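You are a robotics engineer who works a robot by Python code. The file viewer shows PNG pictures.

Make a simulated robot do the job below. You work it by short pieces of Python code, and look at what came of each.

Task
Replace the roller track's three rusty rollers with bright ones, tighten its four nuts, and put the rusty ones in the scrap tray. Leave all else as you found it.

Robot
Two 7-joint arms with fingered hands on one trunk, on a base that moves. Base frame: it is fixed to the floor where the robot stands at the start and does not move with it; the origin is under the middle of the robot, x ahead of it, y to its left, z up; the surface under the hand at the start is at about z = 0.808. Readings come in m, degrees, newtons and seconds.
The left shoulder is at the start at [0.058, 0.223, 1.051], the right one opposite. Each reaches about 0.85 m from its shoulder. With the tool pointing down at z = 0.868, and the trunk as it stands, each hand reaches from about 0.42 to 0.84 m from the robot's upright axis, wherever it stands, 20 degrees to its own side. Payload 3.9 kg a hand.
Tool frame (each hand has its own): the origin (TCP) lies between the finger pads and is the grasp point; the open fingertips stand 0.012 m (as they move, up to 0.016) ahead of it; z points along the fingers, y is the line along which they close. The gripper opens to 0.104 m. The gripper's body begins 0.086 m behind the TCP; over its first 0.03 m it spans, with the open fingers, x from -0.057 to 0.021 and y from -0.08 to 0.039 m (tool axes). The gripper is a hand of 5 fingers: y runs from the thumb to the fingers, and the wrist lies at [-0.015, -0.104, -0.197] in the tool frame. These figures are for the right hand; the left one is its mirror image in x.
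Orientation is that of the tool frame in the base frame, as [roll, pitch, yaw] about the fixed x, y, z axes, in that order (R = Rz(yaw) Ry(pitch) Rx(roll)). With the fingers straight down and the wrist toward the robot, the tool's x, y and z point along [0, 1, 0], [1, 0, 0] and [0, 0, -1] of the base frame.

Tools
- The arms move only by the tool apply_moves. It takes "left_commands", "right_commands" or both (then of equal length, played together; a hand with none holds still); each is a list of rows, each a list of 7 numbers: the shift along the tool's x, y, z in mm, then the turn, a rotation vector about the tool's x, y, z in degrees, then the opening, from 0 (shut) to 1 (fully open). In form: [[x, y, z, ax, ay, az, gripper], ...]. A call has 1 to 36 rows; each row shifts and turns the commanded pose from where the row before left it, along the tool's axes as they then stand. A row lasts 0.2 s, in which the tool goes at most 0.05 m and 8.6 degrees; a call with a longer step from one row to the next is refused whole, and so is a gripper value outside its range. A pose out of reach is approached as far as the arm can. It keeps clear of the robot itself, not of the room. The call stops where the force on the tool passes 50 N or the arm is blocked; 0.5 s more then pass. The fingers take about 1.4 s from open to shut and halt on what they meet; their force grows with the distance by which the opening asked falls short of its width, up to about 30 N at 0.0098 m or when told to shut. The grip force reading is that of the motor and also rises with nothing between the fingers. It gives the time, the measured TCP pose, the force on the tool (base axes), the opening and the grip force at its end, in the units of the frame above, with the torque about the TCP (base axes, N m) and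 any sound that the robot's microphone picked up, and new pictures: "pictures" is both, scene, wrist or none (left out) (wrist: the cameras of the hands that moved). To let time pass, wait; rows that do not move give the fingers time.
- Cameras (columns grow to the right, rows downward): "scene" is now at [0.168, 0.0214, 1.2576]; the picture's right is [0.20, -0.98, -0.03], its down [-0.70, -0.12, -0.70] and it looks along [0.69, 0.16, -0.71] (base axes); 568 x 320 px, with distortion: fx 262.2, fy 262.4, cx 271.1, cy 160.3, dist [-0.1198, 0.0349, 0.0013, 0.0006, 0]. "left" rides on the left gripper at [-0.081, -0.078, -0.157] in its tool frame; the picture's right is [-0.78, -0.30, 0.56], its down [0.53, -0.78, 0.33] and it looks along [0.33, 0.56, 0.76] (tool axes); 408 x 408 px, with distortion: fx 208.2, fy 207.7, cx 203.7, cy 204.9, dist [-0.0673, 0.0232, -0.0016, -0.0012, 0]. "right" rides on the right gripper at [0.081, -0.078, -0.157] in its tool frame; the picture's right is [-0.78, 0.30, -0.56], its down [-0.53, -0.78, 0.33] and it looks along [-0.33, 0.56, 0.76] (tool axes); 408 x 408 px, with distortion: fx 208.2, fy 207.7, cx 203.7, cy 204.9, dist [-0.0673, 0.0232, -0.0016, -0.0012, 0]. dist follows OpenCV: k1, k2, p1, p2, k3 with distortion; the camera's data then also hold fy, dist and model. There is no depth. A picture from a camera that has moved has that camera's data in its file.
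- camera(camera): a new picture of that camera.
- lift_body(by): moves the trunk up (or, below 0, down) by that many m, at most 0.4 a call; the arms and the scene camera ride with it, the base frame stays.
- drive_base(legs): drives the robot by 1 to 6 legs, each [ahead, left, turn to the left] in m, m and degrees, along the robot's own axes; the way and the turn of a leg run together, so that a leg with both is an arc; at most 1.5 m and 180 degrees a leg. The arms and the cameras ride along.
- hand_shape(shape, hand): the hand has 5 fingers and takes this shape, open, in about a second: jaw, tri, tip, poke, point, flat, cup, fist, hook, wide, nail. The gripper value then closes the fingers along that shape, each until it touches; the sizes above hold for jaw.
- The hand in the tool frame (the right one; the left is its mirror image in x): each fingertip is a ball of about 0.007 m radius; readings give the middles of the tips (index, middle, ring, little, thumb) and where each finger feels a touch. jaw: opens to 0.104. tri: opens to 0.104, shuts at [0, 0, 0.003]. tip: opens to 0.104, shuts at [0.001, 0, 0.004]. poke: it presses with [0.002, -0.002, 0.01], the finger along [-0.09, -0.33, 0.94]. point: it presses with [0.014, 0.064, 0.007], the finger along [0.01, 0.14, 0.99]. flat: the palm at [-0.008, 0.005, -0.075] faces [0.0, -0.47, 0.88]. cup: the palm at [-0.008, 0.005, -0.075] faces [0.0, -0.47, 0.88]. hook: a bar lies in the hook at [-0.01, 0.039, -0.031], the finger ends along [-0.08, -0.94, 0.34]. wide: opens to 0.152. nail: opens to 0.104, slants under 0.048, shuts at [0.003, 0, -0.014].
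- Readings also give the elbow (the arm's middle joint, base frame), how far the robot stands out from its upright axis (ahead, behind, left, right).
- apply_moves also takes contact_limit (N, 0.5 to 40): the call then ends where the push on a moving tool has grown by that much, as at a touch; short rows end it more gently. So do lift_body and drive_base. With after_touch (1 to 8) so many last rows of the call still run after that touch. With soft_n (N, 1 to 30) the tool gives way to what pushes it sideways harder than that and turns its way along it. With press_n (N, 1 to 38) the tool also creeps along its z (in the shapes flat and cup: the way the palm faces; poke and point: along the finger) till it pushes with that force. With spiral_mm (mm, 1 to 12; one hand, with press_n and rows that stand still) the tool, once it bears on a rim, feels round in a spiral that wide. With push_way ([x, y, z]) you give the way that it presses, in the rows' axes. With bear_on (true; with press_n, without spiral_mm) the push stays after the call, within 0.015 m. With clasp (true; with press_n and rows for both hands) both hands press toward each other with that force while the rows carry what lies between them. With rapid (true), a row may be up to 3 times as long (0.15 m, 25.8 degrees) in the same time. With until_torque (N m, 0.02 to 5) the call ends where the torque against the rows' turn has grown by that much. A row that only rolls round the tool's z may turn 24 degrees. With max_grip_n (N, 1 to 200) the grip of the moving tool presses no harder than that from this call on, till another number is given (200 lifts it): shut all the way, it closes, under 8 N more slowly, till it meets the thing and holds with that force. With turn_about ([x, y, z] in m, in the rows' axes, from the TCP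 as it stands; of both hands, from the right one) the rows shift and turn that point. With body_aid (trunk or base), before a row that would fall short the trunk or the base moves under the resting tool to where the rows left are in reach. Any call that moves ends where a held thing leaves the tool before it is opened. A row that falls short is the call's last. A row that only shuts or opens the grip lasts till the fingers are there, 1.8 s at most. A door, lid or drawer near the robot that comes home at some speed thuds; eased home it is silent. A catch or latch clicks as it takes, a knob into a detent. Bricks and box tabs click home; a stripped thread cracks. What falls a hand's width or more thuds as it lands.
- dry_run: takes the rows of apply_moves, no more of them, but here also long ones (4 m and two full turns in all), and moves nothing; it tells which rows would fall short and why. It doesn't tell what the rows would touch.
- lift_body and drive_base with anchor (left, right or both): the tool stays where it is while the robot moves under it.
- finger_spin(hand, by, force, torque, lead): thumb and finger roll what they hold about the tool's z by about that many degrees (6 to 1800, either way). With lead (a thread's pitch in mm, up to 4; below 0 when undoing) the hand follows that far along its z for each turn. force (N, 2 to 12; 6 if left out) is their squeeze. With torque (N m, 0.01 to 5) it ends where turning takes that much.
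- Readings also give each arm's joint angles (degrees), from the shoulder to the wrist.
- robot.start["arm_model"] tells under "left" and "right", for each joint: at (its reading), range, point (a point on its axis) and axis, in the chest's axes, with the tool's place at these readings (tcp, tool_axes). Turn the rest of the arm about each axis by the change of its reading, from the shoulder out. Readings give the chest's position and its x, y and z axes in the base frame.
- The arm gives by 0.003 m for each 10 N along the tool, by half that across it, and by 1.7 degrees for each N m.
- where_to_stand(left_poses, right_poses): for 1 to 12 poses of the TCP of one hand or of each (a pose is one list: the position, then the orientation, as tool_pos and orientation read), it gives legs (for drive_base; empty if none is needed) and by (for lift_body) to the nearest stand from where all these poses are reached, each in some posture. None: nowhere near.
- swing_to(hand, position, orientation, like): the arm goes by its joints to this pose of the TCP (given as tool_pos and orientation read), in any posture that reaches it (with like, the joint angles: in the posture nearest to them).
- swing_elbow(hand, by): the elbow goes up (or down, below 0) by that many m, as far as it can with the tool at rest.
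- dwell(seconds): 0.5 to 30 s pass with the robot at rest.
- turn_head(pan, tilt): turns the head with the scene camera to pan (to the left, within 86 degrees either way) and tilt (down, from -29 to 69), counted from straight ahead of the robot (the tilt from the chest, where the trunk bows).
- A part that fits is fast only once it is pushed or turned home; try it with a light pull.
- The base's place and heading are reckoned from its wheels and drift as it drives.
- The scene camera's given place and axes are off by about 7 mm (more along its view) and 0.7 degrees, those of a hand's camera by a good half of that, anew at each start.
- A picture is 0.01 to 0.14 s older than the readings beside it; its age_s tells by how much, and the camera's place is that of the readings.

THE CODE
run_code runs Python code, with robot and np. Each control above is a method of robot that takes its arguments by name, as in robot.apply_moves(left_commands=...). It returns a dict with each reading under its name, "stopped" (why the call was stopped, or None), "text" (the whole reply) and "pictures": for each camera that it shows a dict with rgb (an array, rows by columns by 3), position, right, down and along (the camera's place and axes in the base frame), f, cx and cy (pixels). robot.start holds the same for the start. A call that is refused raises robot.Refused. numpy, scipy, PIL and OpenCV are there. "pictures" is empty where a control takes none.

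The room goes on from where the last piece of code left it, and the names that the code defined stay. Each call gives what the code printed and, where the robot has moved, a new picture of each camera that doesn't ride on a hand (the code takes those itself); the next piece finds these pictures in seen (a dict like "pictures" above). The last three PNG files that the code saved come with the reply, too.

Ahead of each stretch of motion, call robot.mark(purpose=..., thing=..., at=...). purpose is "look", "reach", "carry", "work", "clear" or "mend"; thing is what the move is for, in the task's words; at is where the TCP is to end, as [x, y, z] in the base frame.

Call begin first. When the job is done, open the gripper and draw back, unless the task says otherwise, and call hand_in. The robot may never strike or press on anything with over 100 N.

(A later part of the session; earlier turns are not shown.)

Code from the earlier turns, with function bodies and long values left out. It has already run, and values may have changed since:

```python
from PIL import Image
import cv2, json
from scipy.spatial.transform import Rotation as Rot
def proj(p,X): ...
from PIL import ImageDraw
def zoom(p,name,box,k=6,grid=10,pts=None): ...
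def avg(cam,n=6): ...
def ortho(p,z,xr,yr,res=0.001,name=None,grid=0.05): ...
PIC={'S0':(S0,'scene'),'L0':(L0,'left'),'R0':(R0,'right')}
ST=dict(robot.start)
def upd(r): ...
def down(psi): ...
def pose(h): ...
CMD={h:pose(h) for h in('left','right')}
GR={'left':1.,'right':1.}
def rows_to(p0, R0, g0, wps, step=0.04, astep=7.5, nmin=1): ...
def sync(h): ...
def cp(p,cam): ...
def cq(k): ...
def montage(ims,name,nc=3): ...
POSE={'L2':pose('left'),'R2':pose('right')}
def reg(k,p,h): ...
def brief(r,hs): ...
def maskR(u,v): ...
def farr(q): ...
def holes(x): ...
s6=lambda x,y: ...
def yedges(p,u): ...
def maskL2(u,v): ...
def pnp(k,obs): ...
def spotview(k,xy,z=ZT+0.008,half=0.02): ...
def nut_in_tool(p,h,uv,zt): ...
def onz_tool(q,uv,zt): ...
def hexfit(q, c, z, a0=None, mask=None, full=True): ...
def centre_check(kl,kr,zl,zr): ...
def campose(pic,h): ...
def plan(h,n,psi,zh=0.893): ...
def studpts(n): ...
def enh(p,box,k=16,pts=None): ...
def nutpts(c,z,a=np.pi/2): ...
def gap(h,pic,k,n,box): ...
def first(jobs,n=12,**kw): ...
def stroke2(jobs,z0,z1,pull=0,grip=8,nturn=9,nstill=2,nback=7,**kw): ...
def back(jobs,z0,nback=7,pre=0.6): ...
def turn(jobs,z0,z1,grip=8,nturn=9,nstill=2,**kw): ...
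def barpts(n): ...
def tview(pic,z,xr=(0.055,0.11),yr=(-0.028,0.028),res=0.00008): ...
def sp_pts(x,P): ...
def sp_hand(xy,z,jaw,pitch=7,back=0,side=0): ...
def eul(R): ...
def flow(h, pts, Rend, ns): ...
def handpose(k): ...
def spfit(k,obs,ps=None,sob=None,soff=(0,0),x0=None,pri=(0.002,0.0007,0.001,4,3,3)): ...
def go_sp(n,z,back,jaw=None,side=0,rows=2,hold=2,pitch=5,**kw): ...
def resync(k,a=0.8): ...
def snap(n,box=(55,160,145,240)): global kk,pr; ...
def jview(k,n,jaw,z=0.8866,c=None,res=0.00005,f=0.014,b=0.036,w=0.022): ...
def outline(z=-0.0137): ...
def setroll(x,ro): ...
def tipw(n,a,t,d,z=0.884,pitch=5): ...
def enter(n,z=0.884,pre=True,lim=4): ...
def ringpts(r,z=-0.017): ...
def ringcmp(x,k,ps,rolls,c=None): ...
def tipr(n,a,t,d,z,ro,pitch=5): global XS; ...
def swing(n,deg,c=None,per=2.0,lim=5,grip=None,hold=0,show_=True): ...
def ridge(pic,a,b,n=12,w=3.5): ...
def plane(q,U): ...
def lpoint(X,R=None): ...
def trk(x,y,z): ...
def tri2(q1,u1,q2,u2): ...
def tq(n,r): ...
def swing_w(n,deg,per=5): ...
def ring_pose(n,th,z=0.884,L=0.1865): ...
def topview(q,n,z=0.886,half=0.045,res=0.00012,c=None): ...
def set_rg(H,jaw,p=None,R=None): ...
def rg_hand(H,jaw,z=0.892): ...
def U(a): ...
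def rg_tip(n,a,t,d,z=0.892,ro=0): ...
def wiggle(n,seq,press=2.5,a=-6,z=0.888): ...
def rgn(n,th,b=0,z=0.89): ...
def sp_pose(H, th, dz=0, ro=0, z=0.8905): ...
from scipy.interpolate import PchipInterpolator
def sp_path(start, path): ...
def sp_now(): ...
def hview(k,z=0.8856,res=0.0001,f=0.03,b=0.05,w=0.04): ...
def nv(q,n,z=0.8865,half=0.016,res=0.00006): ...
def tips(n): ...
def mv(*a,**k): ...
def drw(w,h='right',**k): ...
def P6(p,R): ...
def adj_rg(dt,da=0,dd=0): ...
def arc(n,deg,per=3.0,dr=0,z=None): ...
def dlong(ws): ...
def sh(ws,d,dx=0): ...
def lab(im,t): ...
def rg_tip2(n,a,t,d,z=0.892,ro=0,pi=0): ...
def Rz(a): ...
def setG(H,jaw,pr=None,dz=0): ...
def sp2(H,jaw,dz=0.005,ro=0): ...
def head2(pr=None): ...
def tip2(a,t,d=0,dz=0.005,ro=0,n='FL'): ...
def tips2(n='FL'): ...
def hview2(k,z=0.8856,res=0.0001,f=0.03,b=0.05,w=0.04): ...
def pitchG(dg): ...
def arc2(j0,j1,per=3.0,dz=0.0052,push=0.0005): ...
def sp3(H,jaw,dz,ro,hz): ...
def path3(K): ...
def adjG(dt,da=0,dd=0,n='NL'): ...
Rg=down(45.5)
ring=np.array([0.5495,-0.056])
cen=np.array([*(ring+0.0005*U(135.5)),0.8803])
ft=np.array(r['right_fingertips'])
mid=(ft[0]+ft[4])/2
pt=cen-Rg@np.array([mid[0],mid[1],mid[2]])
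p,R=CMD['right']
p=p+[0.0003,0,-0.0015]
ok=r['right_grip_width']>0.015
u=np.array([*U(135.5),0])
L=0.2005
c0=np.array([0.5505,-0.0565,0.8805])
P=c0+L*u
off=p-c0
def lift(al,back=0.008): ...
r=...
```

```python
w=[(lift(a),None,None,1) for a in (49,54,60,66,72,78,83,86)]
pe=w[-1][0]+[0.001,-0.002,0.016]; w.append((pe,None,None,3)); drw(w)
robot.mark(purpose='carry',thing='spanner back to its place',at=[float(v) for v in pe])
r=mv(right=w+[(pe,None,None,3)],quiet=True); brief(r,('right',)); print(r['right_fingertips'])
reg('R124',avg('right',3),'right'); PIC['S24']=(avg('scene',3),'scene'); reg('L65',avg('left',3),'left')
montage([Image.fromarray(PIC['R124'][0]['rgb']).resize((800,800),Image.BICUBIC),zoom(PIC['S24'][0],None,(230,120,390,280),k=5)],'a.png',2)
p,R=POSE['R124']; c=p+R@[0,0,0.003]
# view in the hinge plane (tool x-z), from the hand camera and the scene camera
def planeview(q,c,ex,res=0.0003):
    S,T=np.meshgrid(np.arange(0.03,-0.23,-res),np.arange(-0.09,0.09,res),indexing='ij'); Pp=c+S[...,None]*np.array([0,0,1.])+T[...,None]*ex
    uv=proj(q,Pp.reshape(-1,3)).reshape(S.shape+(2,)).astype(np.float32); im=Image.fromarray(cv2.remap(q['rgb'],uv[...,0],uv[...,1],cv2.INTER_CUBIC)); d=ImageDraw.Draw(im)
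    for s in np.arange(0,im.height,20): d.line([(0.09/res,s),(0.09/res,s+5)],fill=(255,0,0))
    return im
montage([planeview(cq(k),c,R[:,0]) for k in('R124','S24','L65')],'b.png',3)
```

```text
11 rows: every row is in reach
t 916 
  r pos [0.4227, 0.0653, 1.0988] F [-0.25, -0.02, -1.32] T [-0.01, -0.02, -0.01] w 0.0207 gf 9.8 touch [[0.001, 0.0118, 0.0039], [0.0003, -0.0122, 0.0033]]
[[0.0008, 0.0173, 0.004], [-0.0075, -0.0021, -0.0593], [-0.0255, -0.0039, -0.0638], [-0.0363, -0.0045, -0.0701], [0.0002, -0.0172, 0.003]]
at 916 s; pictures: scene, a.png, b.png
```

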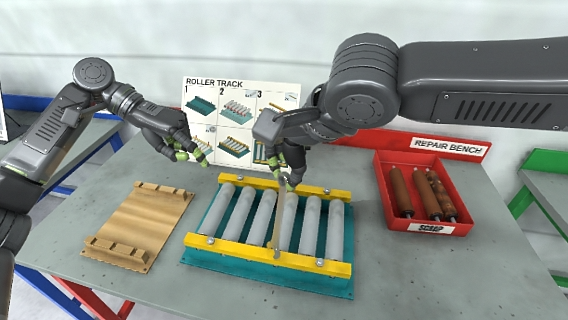

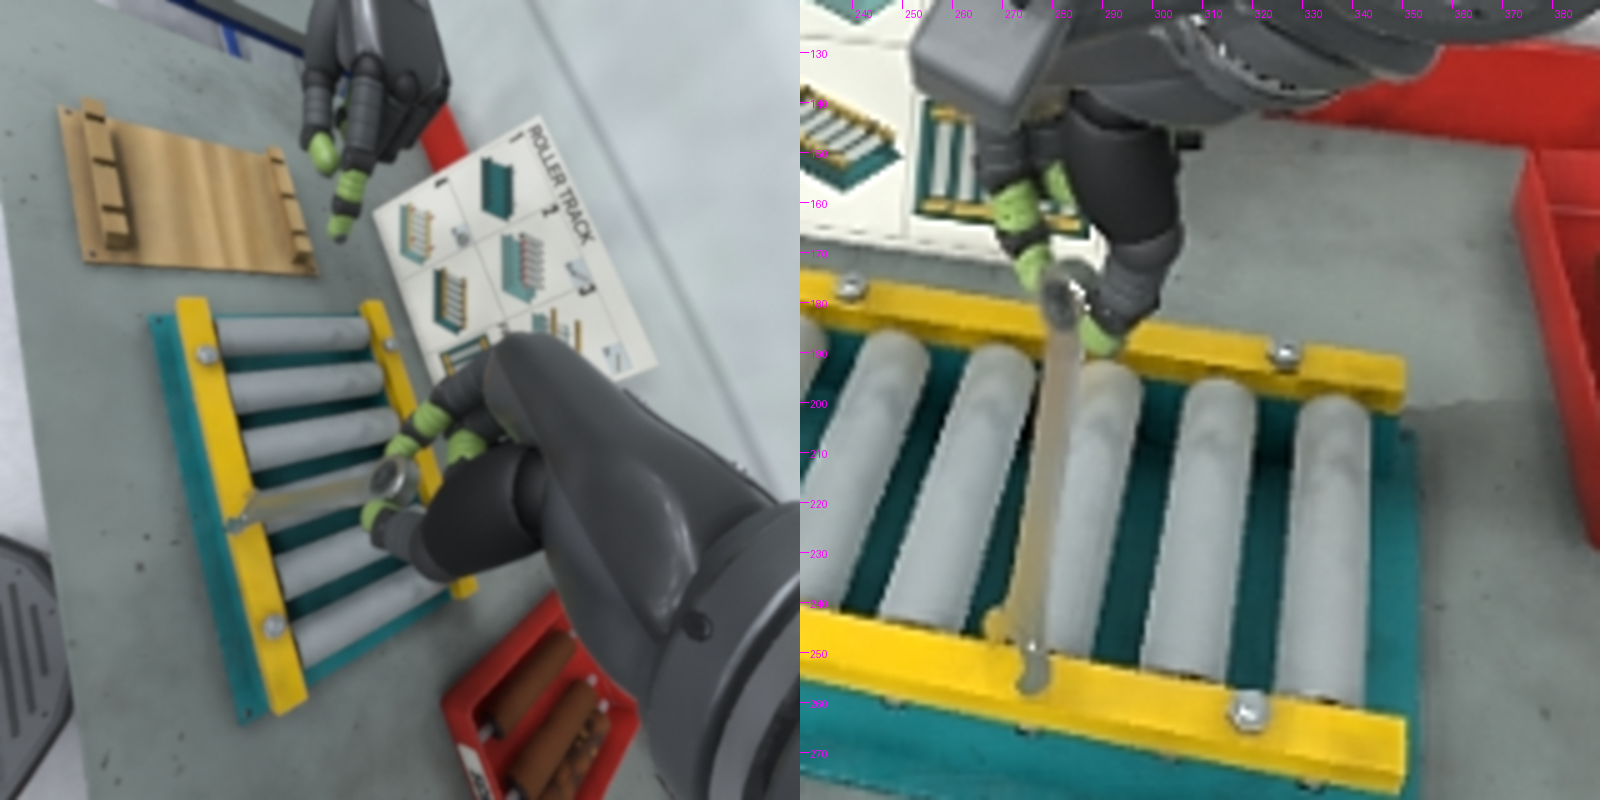

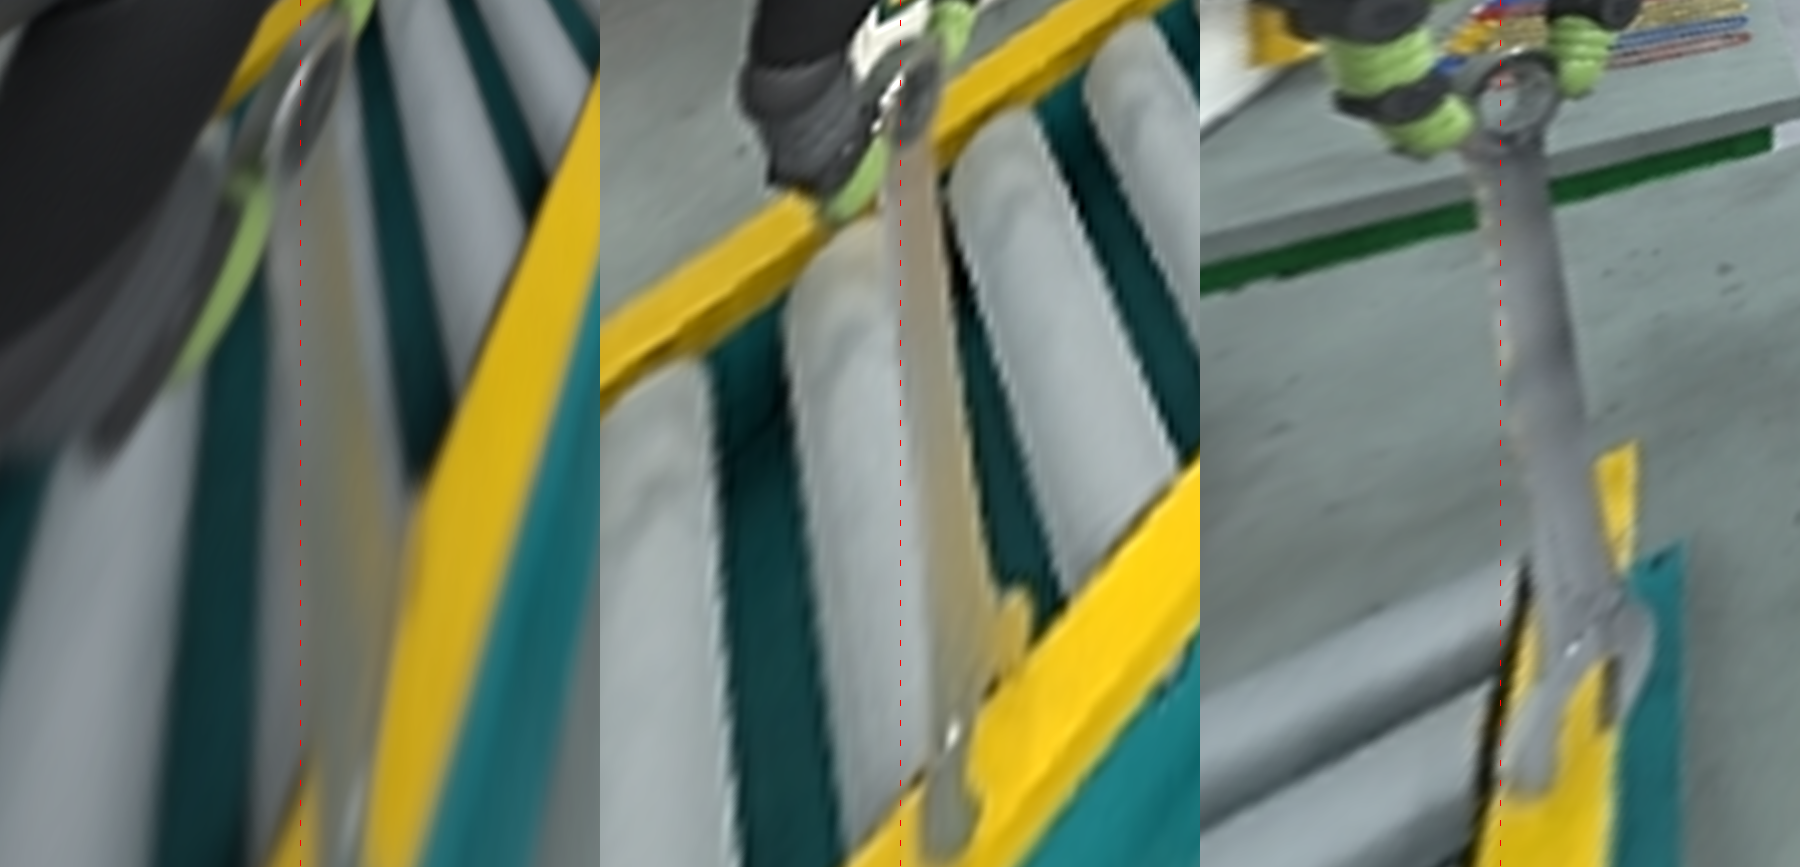

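```python
def Rp(psi,beta): return Rot.from_euler('y',-beta,degrees=True).as_matrix()@down(psi)
print(Rp(90,15)[:,2])
p0=CMD['right'][0]
K=np.array([[*p0,45.5,0],[0.435,0.03,1.105,50,0],[0.465,-0.12,1.10,66,4],[0.50,-0.31,1.045,84,12],[0.52,-0.404,1.02,90,15]]); T=[0,3,9,15,21]
f=PchipInterpolator(T,K)
w=[(f(t)[:3],Rp(f(t)[3],f(t)[4]),None,1) for t in range(1,22)]
Pt=np.array([0.5475,-0.404,0.804])
def lay(al): a=np.radians(al); return Pt+L*np.array([-np.cos(a),0,np.sin(a)])+[0,0,0.003]
w2=[(lay(a),Rp(90,15*max(0,(a-30)/52)),None,1) for a in (82,72,62,52,42,32,22,12,6,2)]
drw(w+w2)
if robot.dry_run(right_commands=rows_to(*CMD['right'],0,w,0.048,8.5))['text'].startswith('every row'):
    robot.mark(purpose='carry',thing='spanner back to its place',at=[0.52,-0.404,1.02])
    r=mv(right=w+[(w[-1][0],None,None,3)],step=0.048,astep=8.5,quiet=True); brief(r,('right',)); print(r['right_fingertips'])
    reg('R125',avg('right',3),'right'); PIC['S25']=(avg('scene',3),'scene')
    montage([Image.fromarray(PIC['R125'][0]['rgb']).resize((800,800),Image.BICUBIC),zoom(PIC['S25'][0],None,(408,160,568,320),k=5)],'a.png',2)
    p,R=POSE['R125']; c=p+R@[0,0,0.003]
    montage([planeview(cq(k),c,np.array([1.,0,0])) for k in('R125','S25')],'b.png',3)
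```

```text
[ 0.2588  0.     -0.9659]
31 rows: every row is in reach
t 922 
  r pos [0.5218, -0.4063, 1.0206] F [0.06, 0.11, -1.57] T [-0.01, 0.04, 0.03] w 0.0182 gf 9.3 touch [[0.0003, 0.0132, 0.0041], [-0.0001, -0.0121, 0.003]]
[[-0.0007, 0.0163, 0.004], [-0.0075, -0.0021, -0.0593], [-0.0255, -0.0039, -0.0638], [-0.0363, -0.0045, -0.0701], [0.0002, -0.0172, 0.003]]
at 921 s; pictures: scene, a.png, b.png
```

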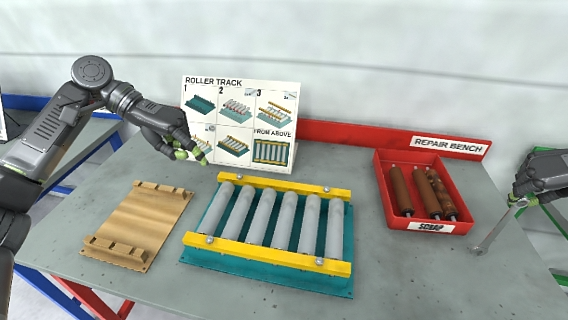

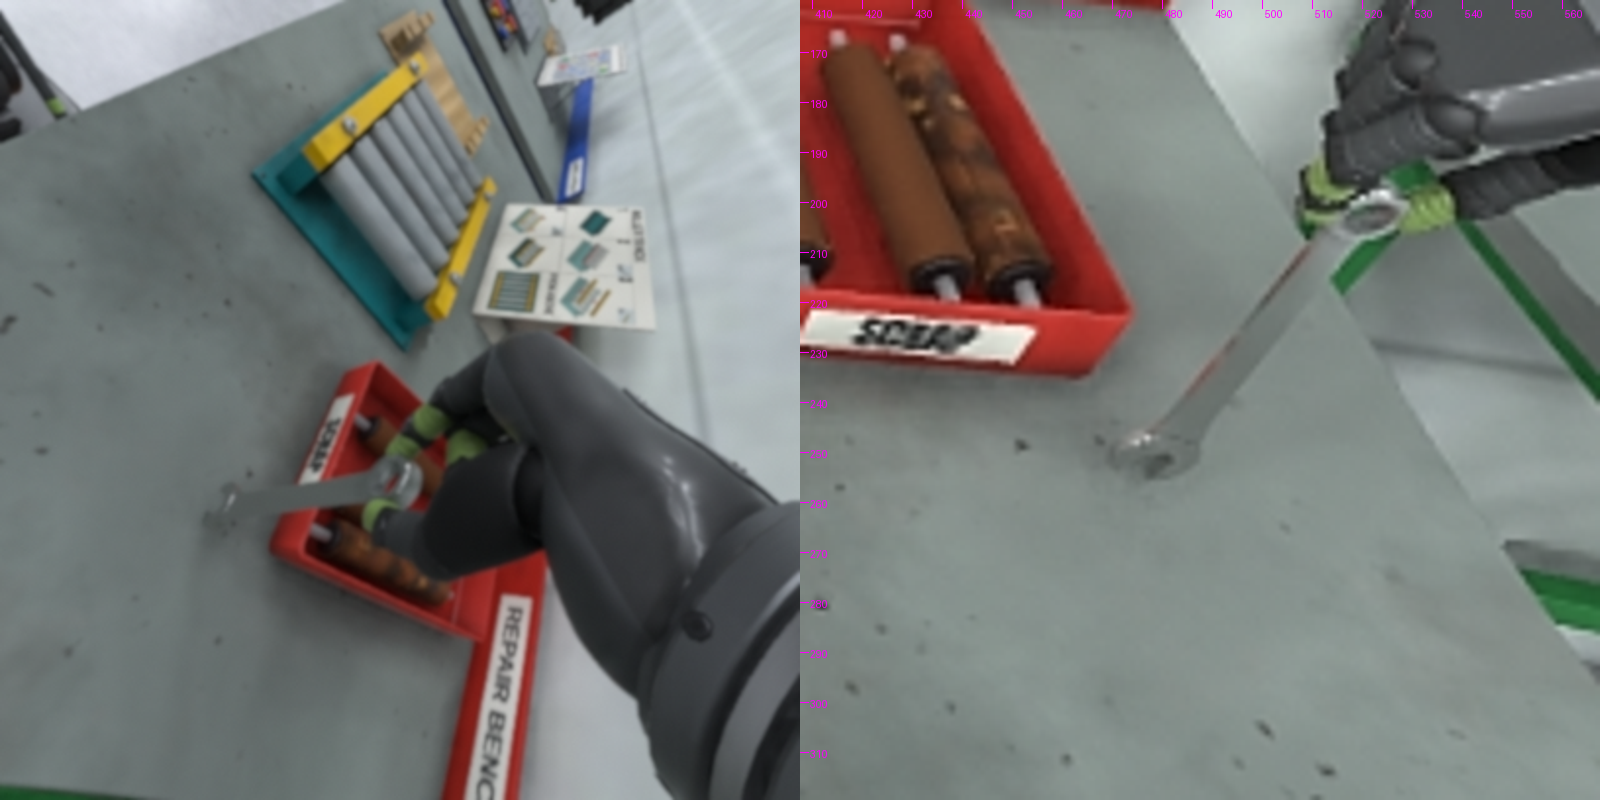

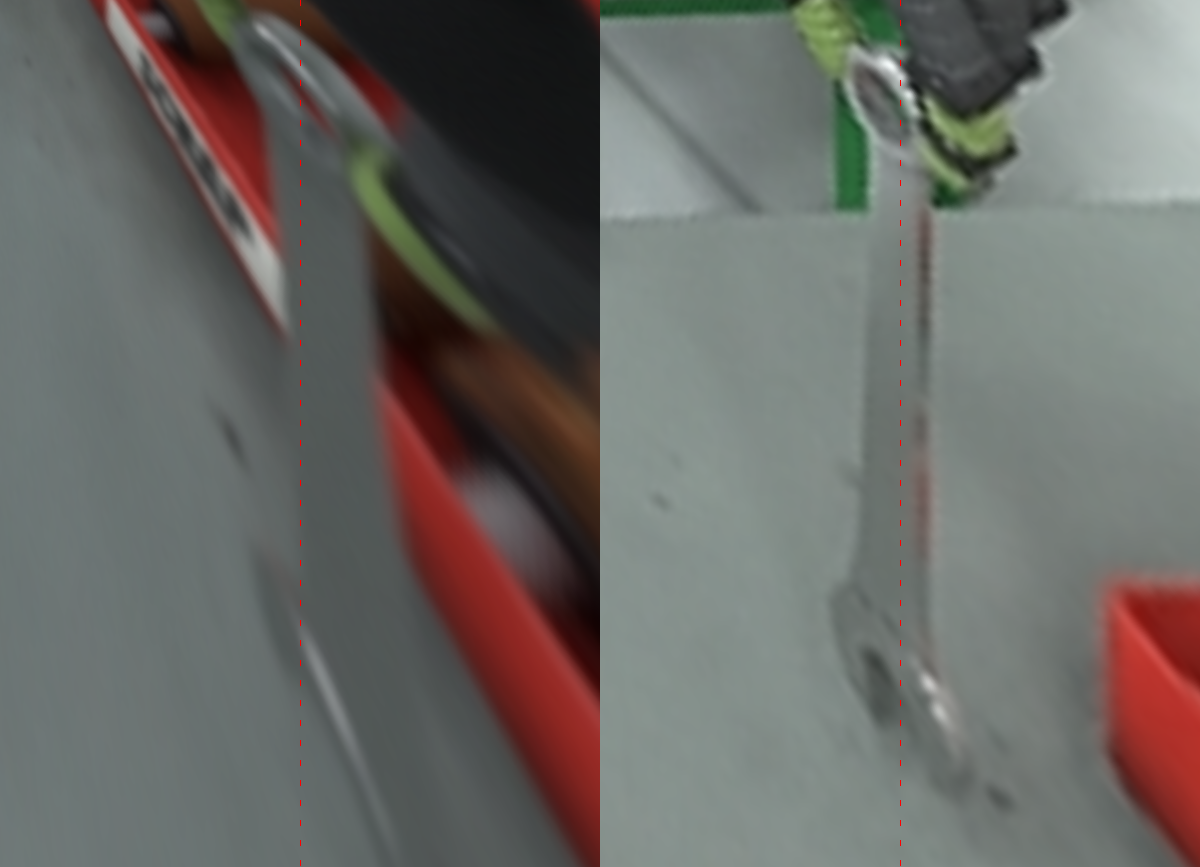

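```python
w=[(np.array([0.549,-0.4015,1.011]),Rp(90,15),None,6)]
drw(w+[(np.array([0.549,-0.4015,0.998]),None,None,3)])
robot.mark(purpose='carry',thing='spanner back to its place',at=[0.549,-0.402,1.003])
r=mv(right=w+[(w[-1][0],None,None,2)],quiet=True); brief(r,('right',))
r=mv(right=[(np.array([0.549,-0.4015,0.997]),None,None,10)],contact_limit=1.5,quiet=True); brief(r,('right',)); print(r['right_contact_force'],r['right_fingertips'])
reg('R126',avg('right',3),'right'); PIC['S26']=(avg('scene',3),'scene')
p,R=POSE['R126']; c=p+R@[0,0,0.003]
montage([planeview(cq(k),c,np.array([1.,0,0])) for k in('R126','S26')],'b.png',3)
```

```text
9 rows: every row is in reach
t 923 
  r pos [0.5504, -0.4022, 1.0116] F [-0.08, 0.31, -1.39] T [0.03, 0.02, 0.02] w 0.0191 gf 9.8 touch [[0.0006, 0.0129, 0.0039], [0.0, -0.0115, 0.0022]]
t 925 stopped in row 7 (right hand): the force on the tool changed by as much as was asked; the commanded pose now lies on the row's line, as far along as the tool got
  r pos [0.5506, -0.402, 1.0043] F None T [0.01, -0.01, 0.01] w 0.0192 gf 9.5 touch [[-0.0005, 0.013, 0.0041], [0.0004, -0.012, 0.0031]]
[-0.5, 0.4, -1.7] [[-0.0007, 0.0163, 0.004], [-0.0075, -0.0021, -0.0593], [-0.0255, -0.0039, -0.0638], [-0.0363, -0.0045, -0.0701], [-0.0004, -0.0165, 0.0023]]
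at 925 s; pictures: scene, b.png
```

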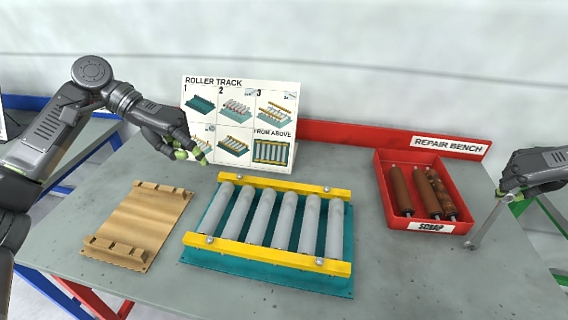

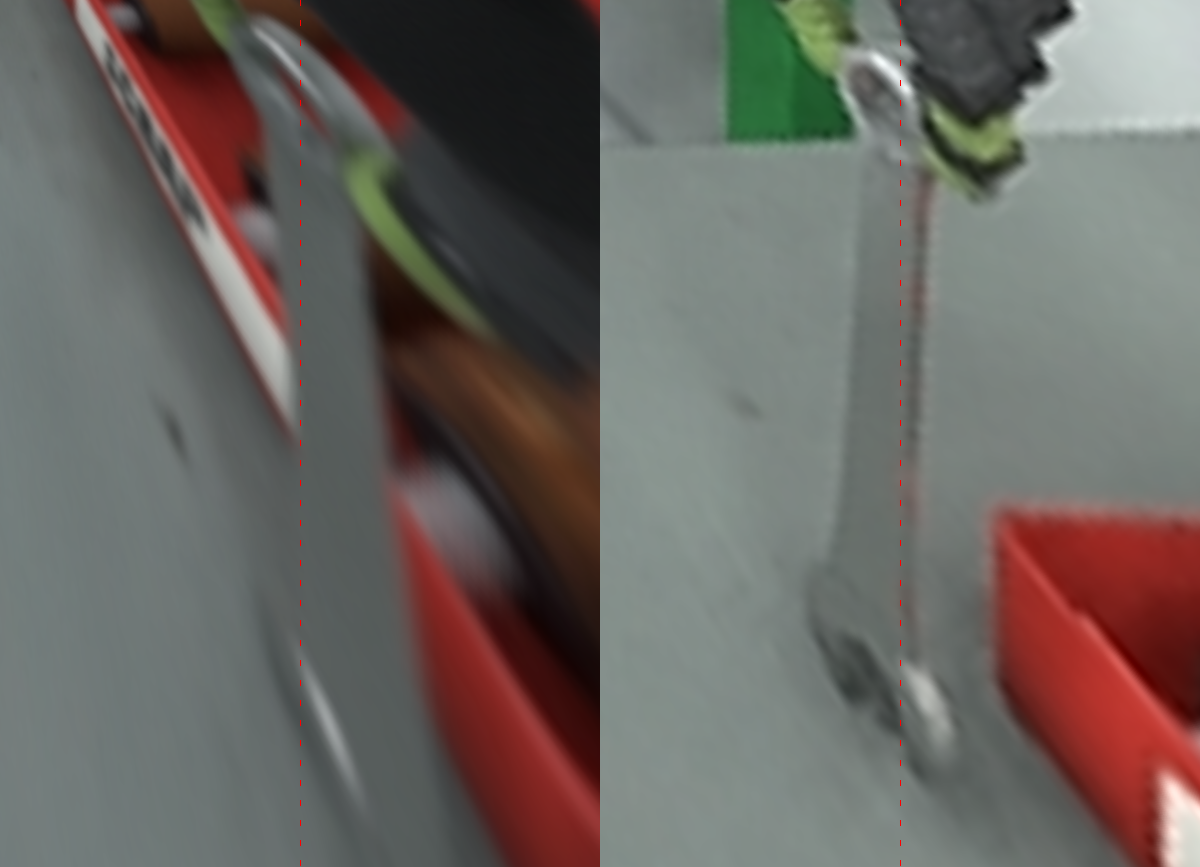

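```python
def lay2(lam):
    a=np.radians(lam); f=lam/88; R=Rp(90,15*max(0,1-lam/60))
    c=np.array([0.5505-0.0035*f-0.2*np.sin(a),-0.402-0.003*f,0.8001+0.2*np.cos(a)+0.0034*np.sin(a)])
    return c-R@[0,0,0.0032],R
w=[(*lay2(l),None,1) for l in (1,3,6,10,15,21,28,36,44,52,60,67,73,78,82,85,86.5)]
print([x[0].round(4) for x in w[:3]],w[-1][0]); drw(w)
robot.mark(purpose='carry',thing='spanner back to its place',at=[0.347,-0.405,0.811])
r=mv(right=w,quiet=True); brief(r,('right',))
p=CMD['right'][0].copy(); p[2]=0.8095
if not r['stopped']: r=mv(right=[(p,None,None,4)],contact_limit=2,quiet=True); brief(r,('right',))
reg('R127',avg('right'),'right'); PIC['S27']=(avg('scene',8),'scene')
montage([ortho(cq(k),0.807,(0.30,0.62),(-0.5,-0.3),0.0004,None,0.02) for k in('R127','S27')],'a.png',2)
```

```text
[array([ 0.5462, -0.402 ,  1.0032]), array([ 0.5391, -0.4021,  1.0031]), array([ 0.5286, -0.4022,  1.0025])] [ 0.3474 -0.4049  0.8189]
17 rows: every row is in reach
t 929 
  r pos [0.347, -0.4074, 0.8189] F None T [-0.02, -0.04, -0.04] w 0.0207 gf 3.8 touch [[-0.0002, 0.0118, 0.0043], [0.0001, -0.0125, 0.0029]]
t 930 stopped in row 4 (right hand): the force on the tool changed by as much as was asked; the commanded pose now lies on the row's line, as far along as the tool got
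  r pos [0.346, -0.4072, 0.8121] F None T [0.02, 0.01, 0.01] w 0.0198 gf 5.8 touch [[0.0006, 0.0132, 0.0045], [-0.0001, -0.012, 0.0028]]
at 930 s; pictures: scene, a.png
```

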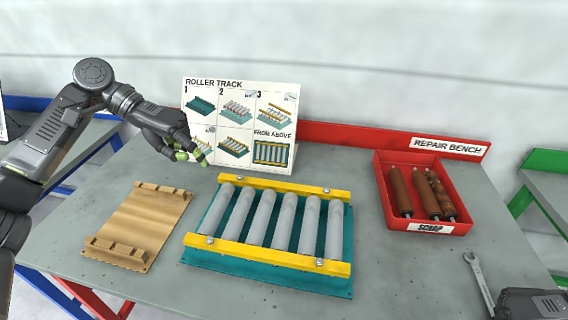

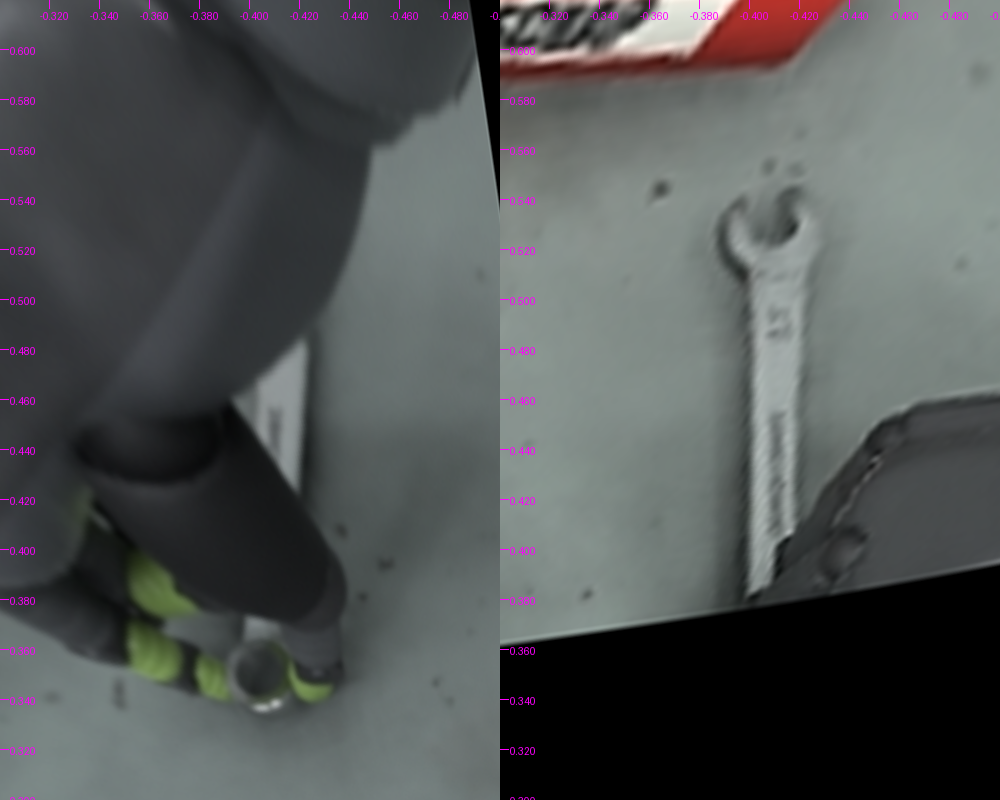

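```python
p,R=CMD['right']
robot.mark(purpose='clear',thing='spanner',at=[0.40,-0.33,1.0])
w=[(p,None,0.33,1),(p,None,None,2),(p+[0,0,0.04],None,0.5,3),((0.40,-0.33,1.0),down(45),1.0,7)]
drw(w)
r=mv(right=w,quiet=True); brief(r,('right','left'))
PIC['S28']=(avg('scene',12),'scene'); reg('R128',avg('right'),'right')
q0=cp(robot.start['pictures']['scene'],'scene'); q1=cq('S28')
montage([ortho(q,0.803,(0.28,1.0),(-0.58,0.72),0.0008,None,0.1) for q in (q0,q1)],'a.png',1)
montage([ortho(q1,0.878,(0.37,0.68),(-0.11,0.33),0.0005,None,0.05),ortho(cq('R128'),0.878,(0.37,0.68),(-0.11,0.33),0.0005,None,0.05)],'b.png',2)
Image.fromarray(PIC['R128'][0]['rgb']).resize((1000,1000),Image.BICUBIC).save('h.png')
```

```text
13 rows: every row is in reach
t 934 
  r pos [0.3992, -0.3281, 1.0005] F None T [-0.02, 0.05, 0.02] w 0.0956 gf 0.1 touch []
  l pos [0.4728, 0.2838, 1.0605] F None T [0.01, 0.01, -0.01] w 0.0960 gf 0.0 touch []
at 944 s; pictures: scene, a.png, b.png, h.png
```

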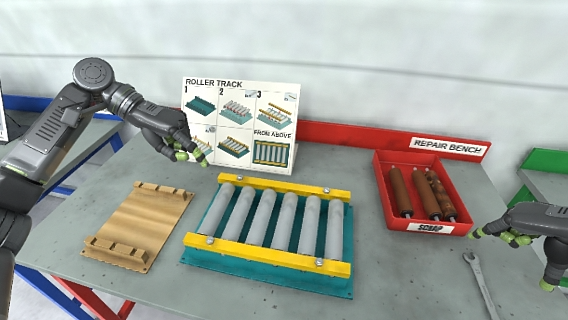

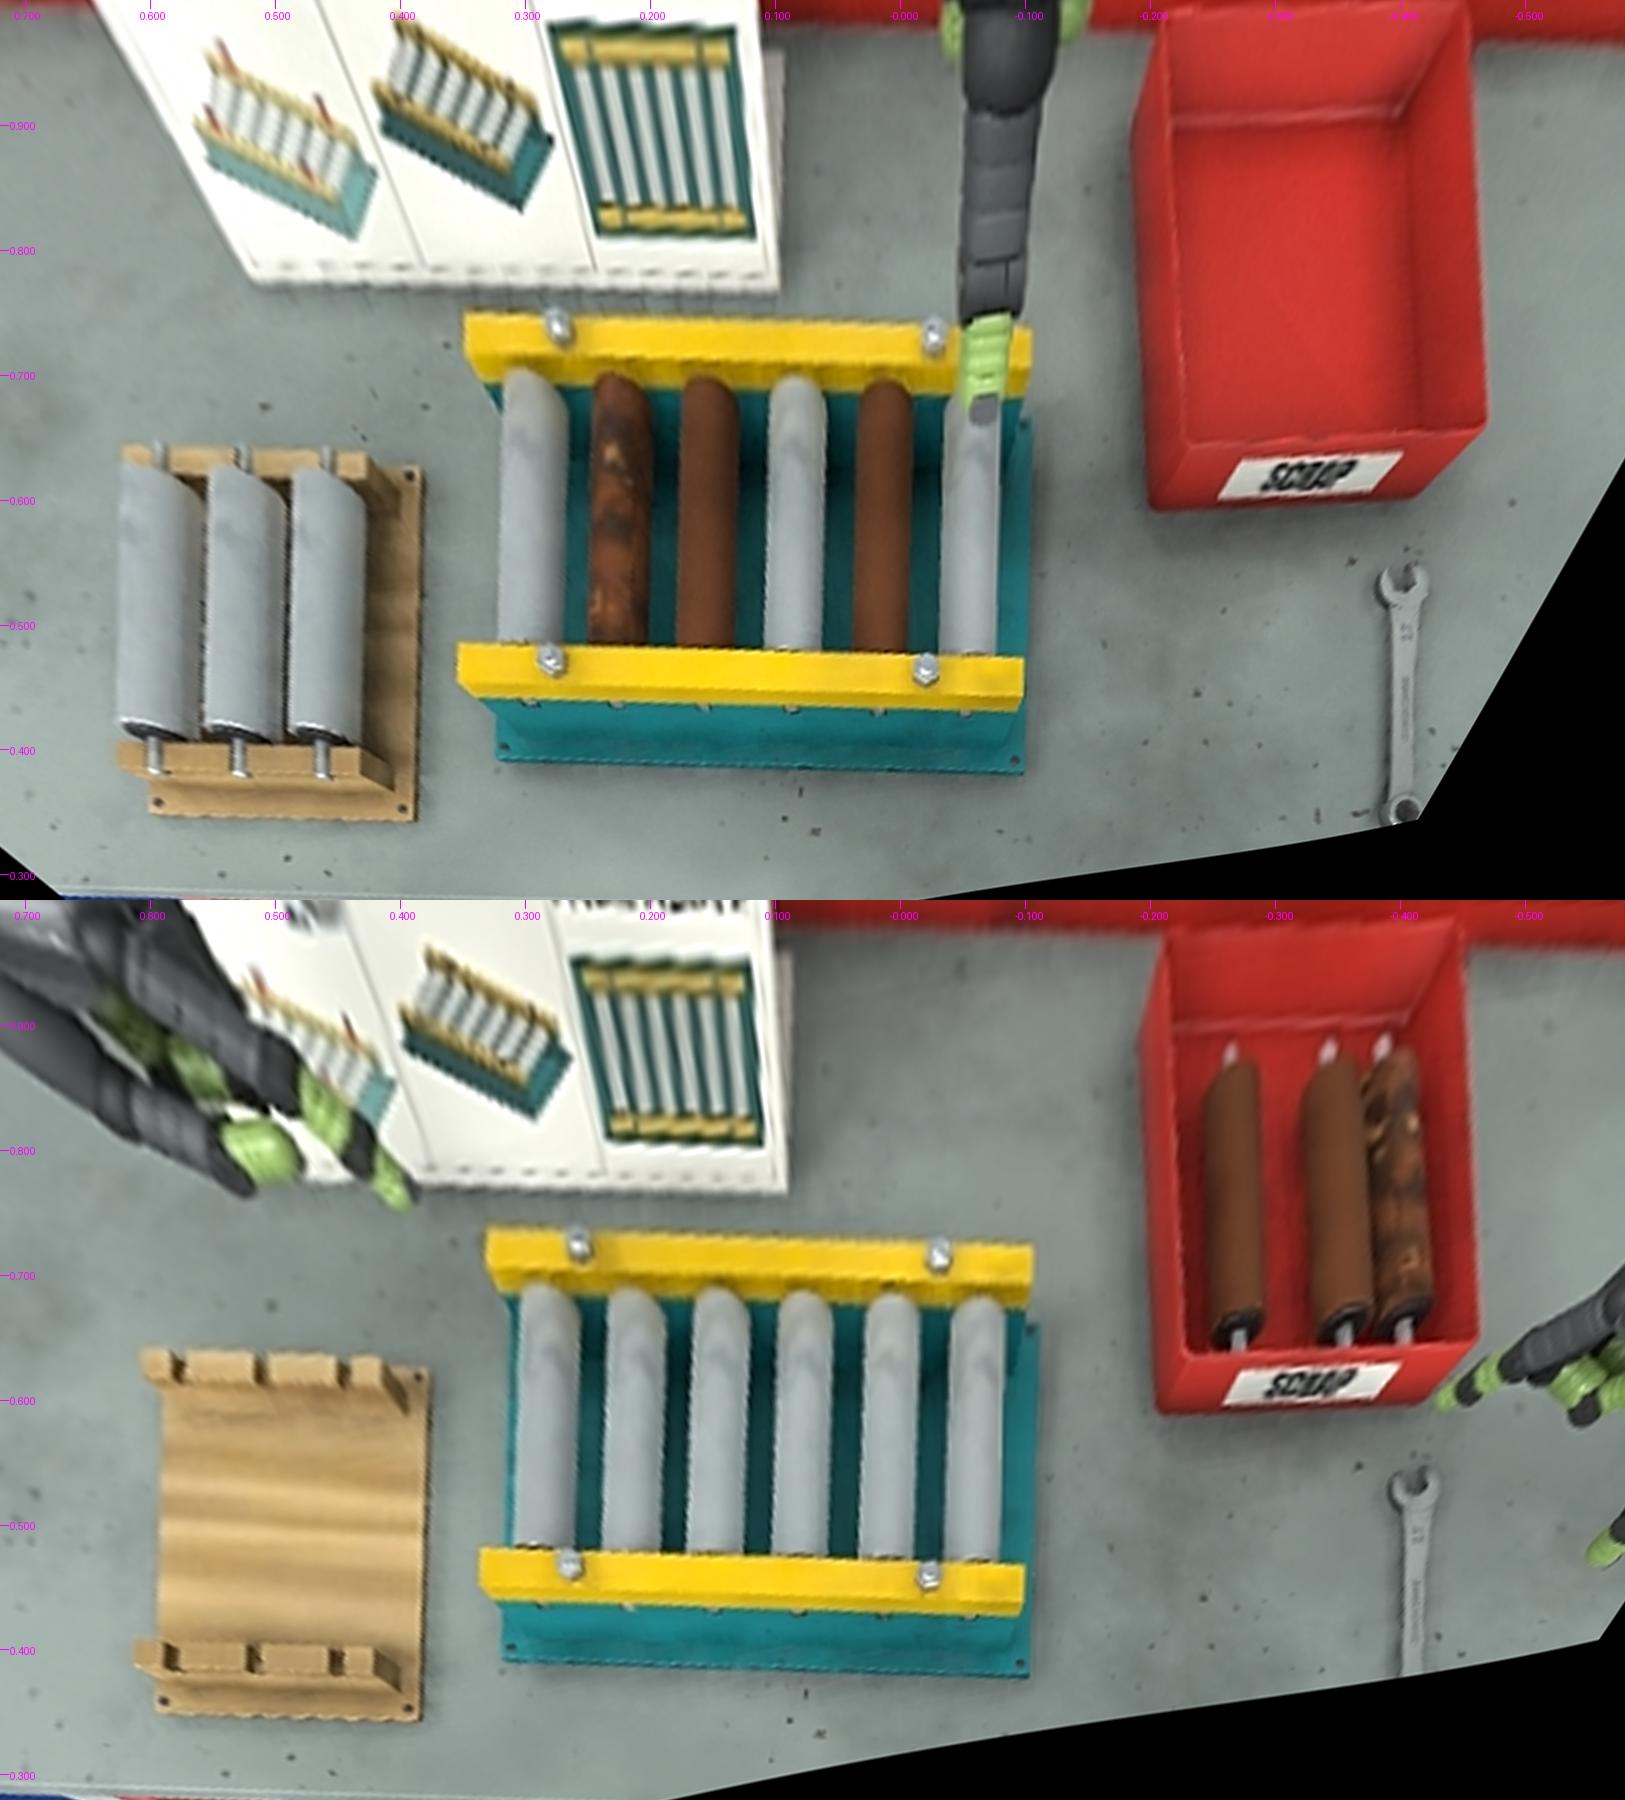

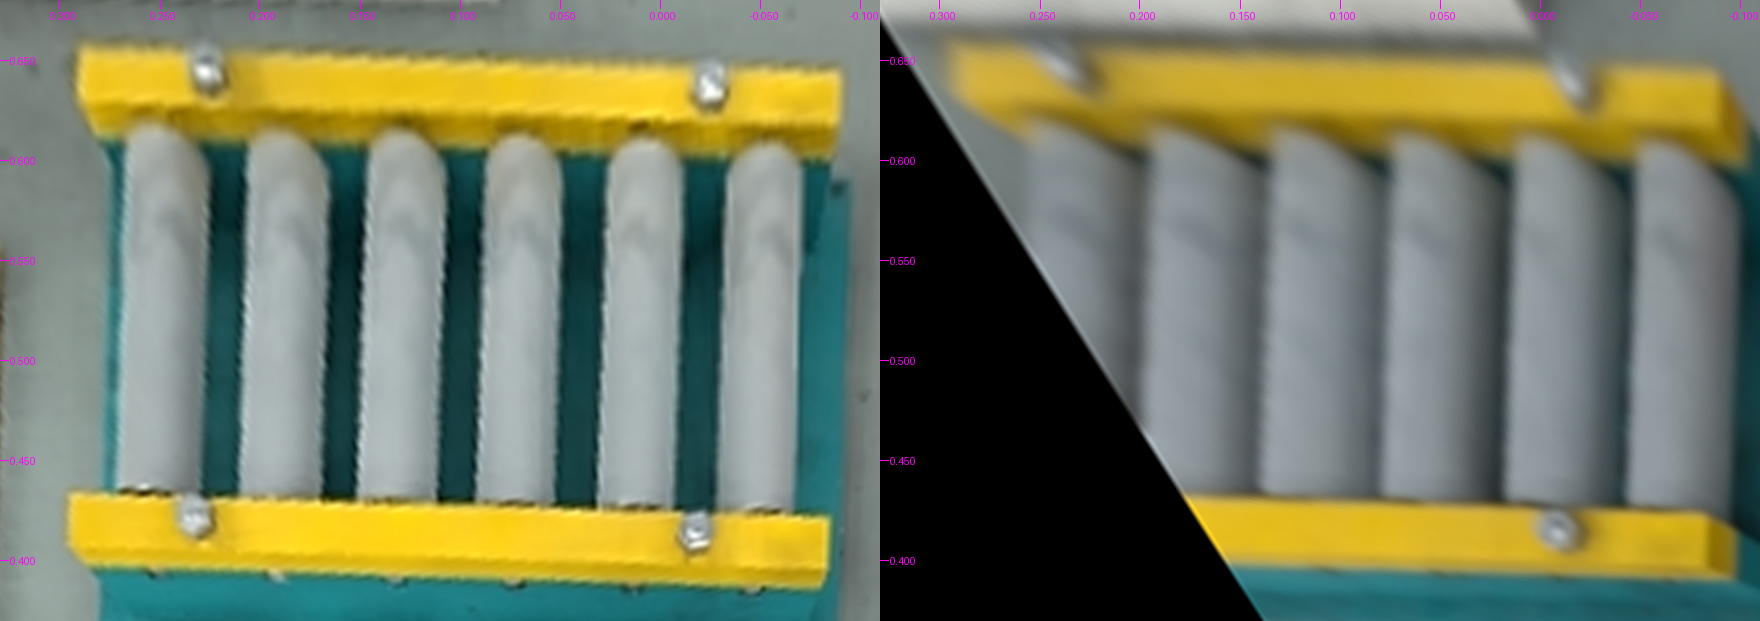

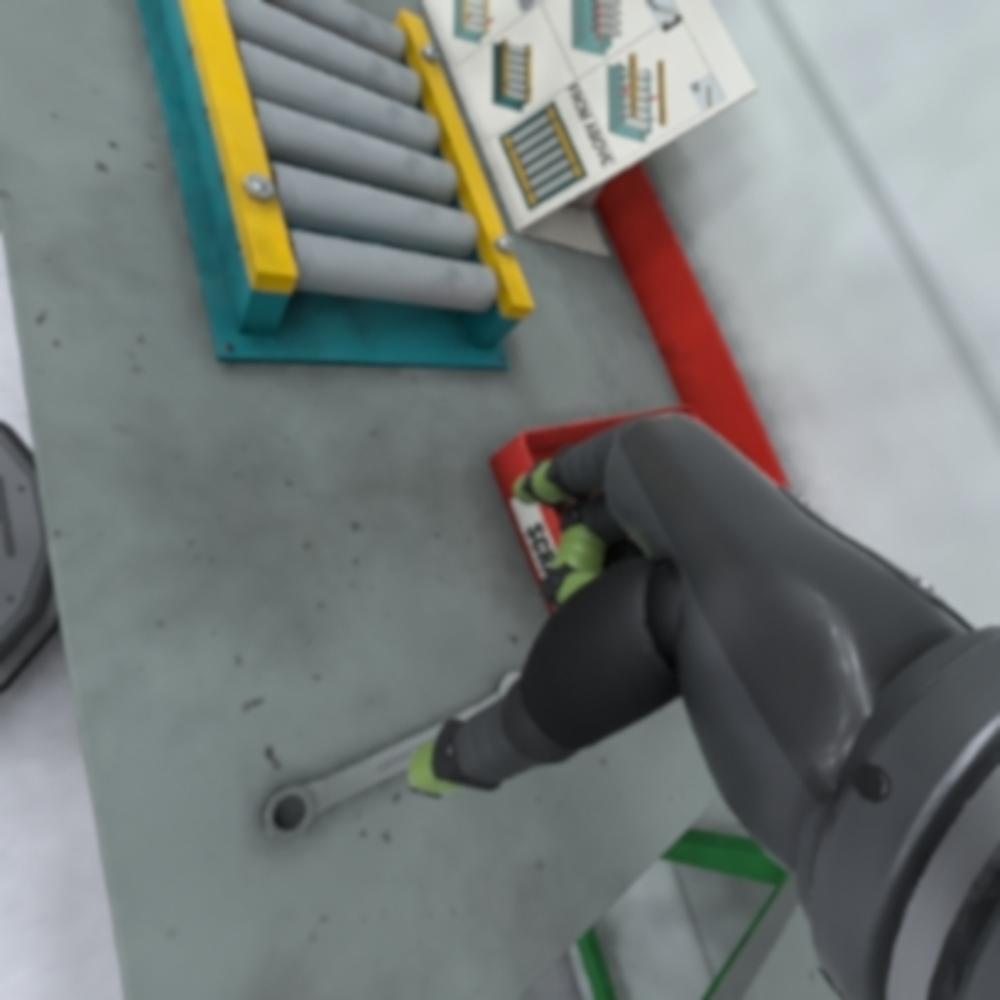

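Request:
hand_in()

```text
Handed in.
```

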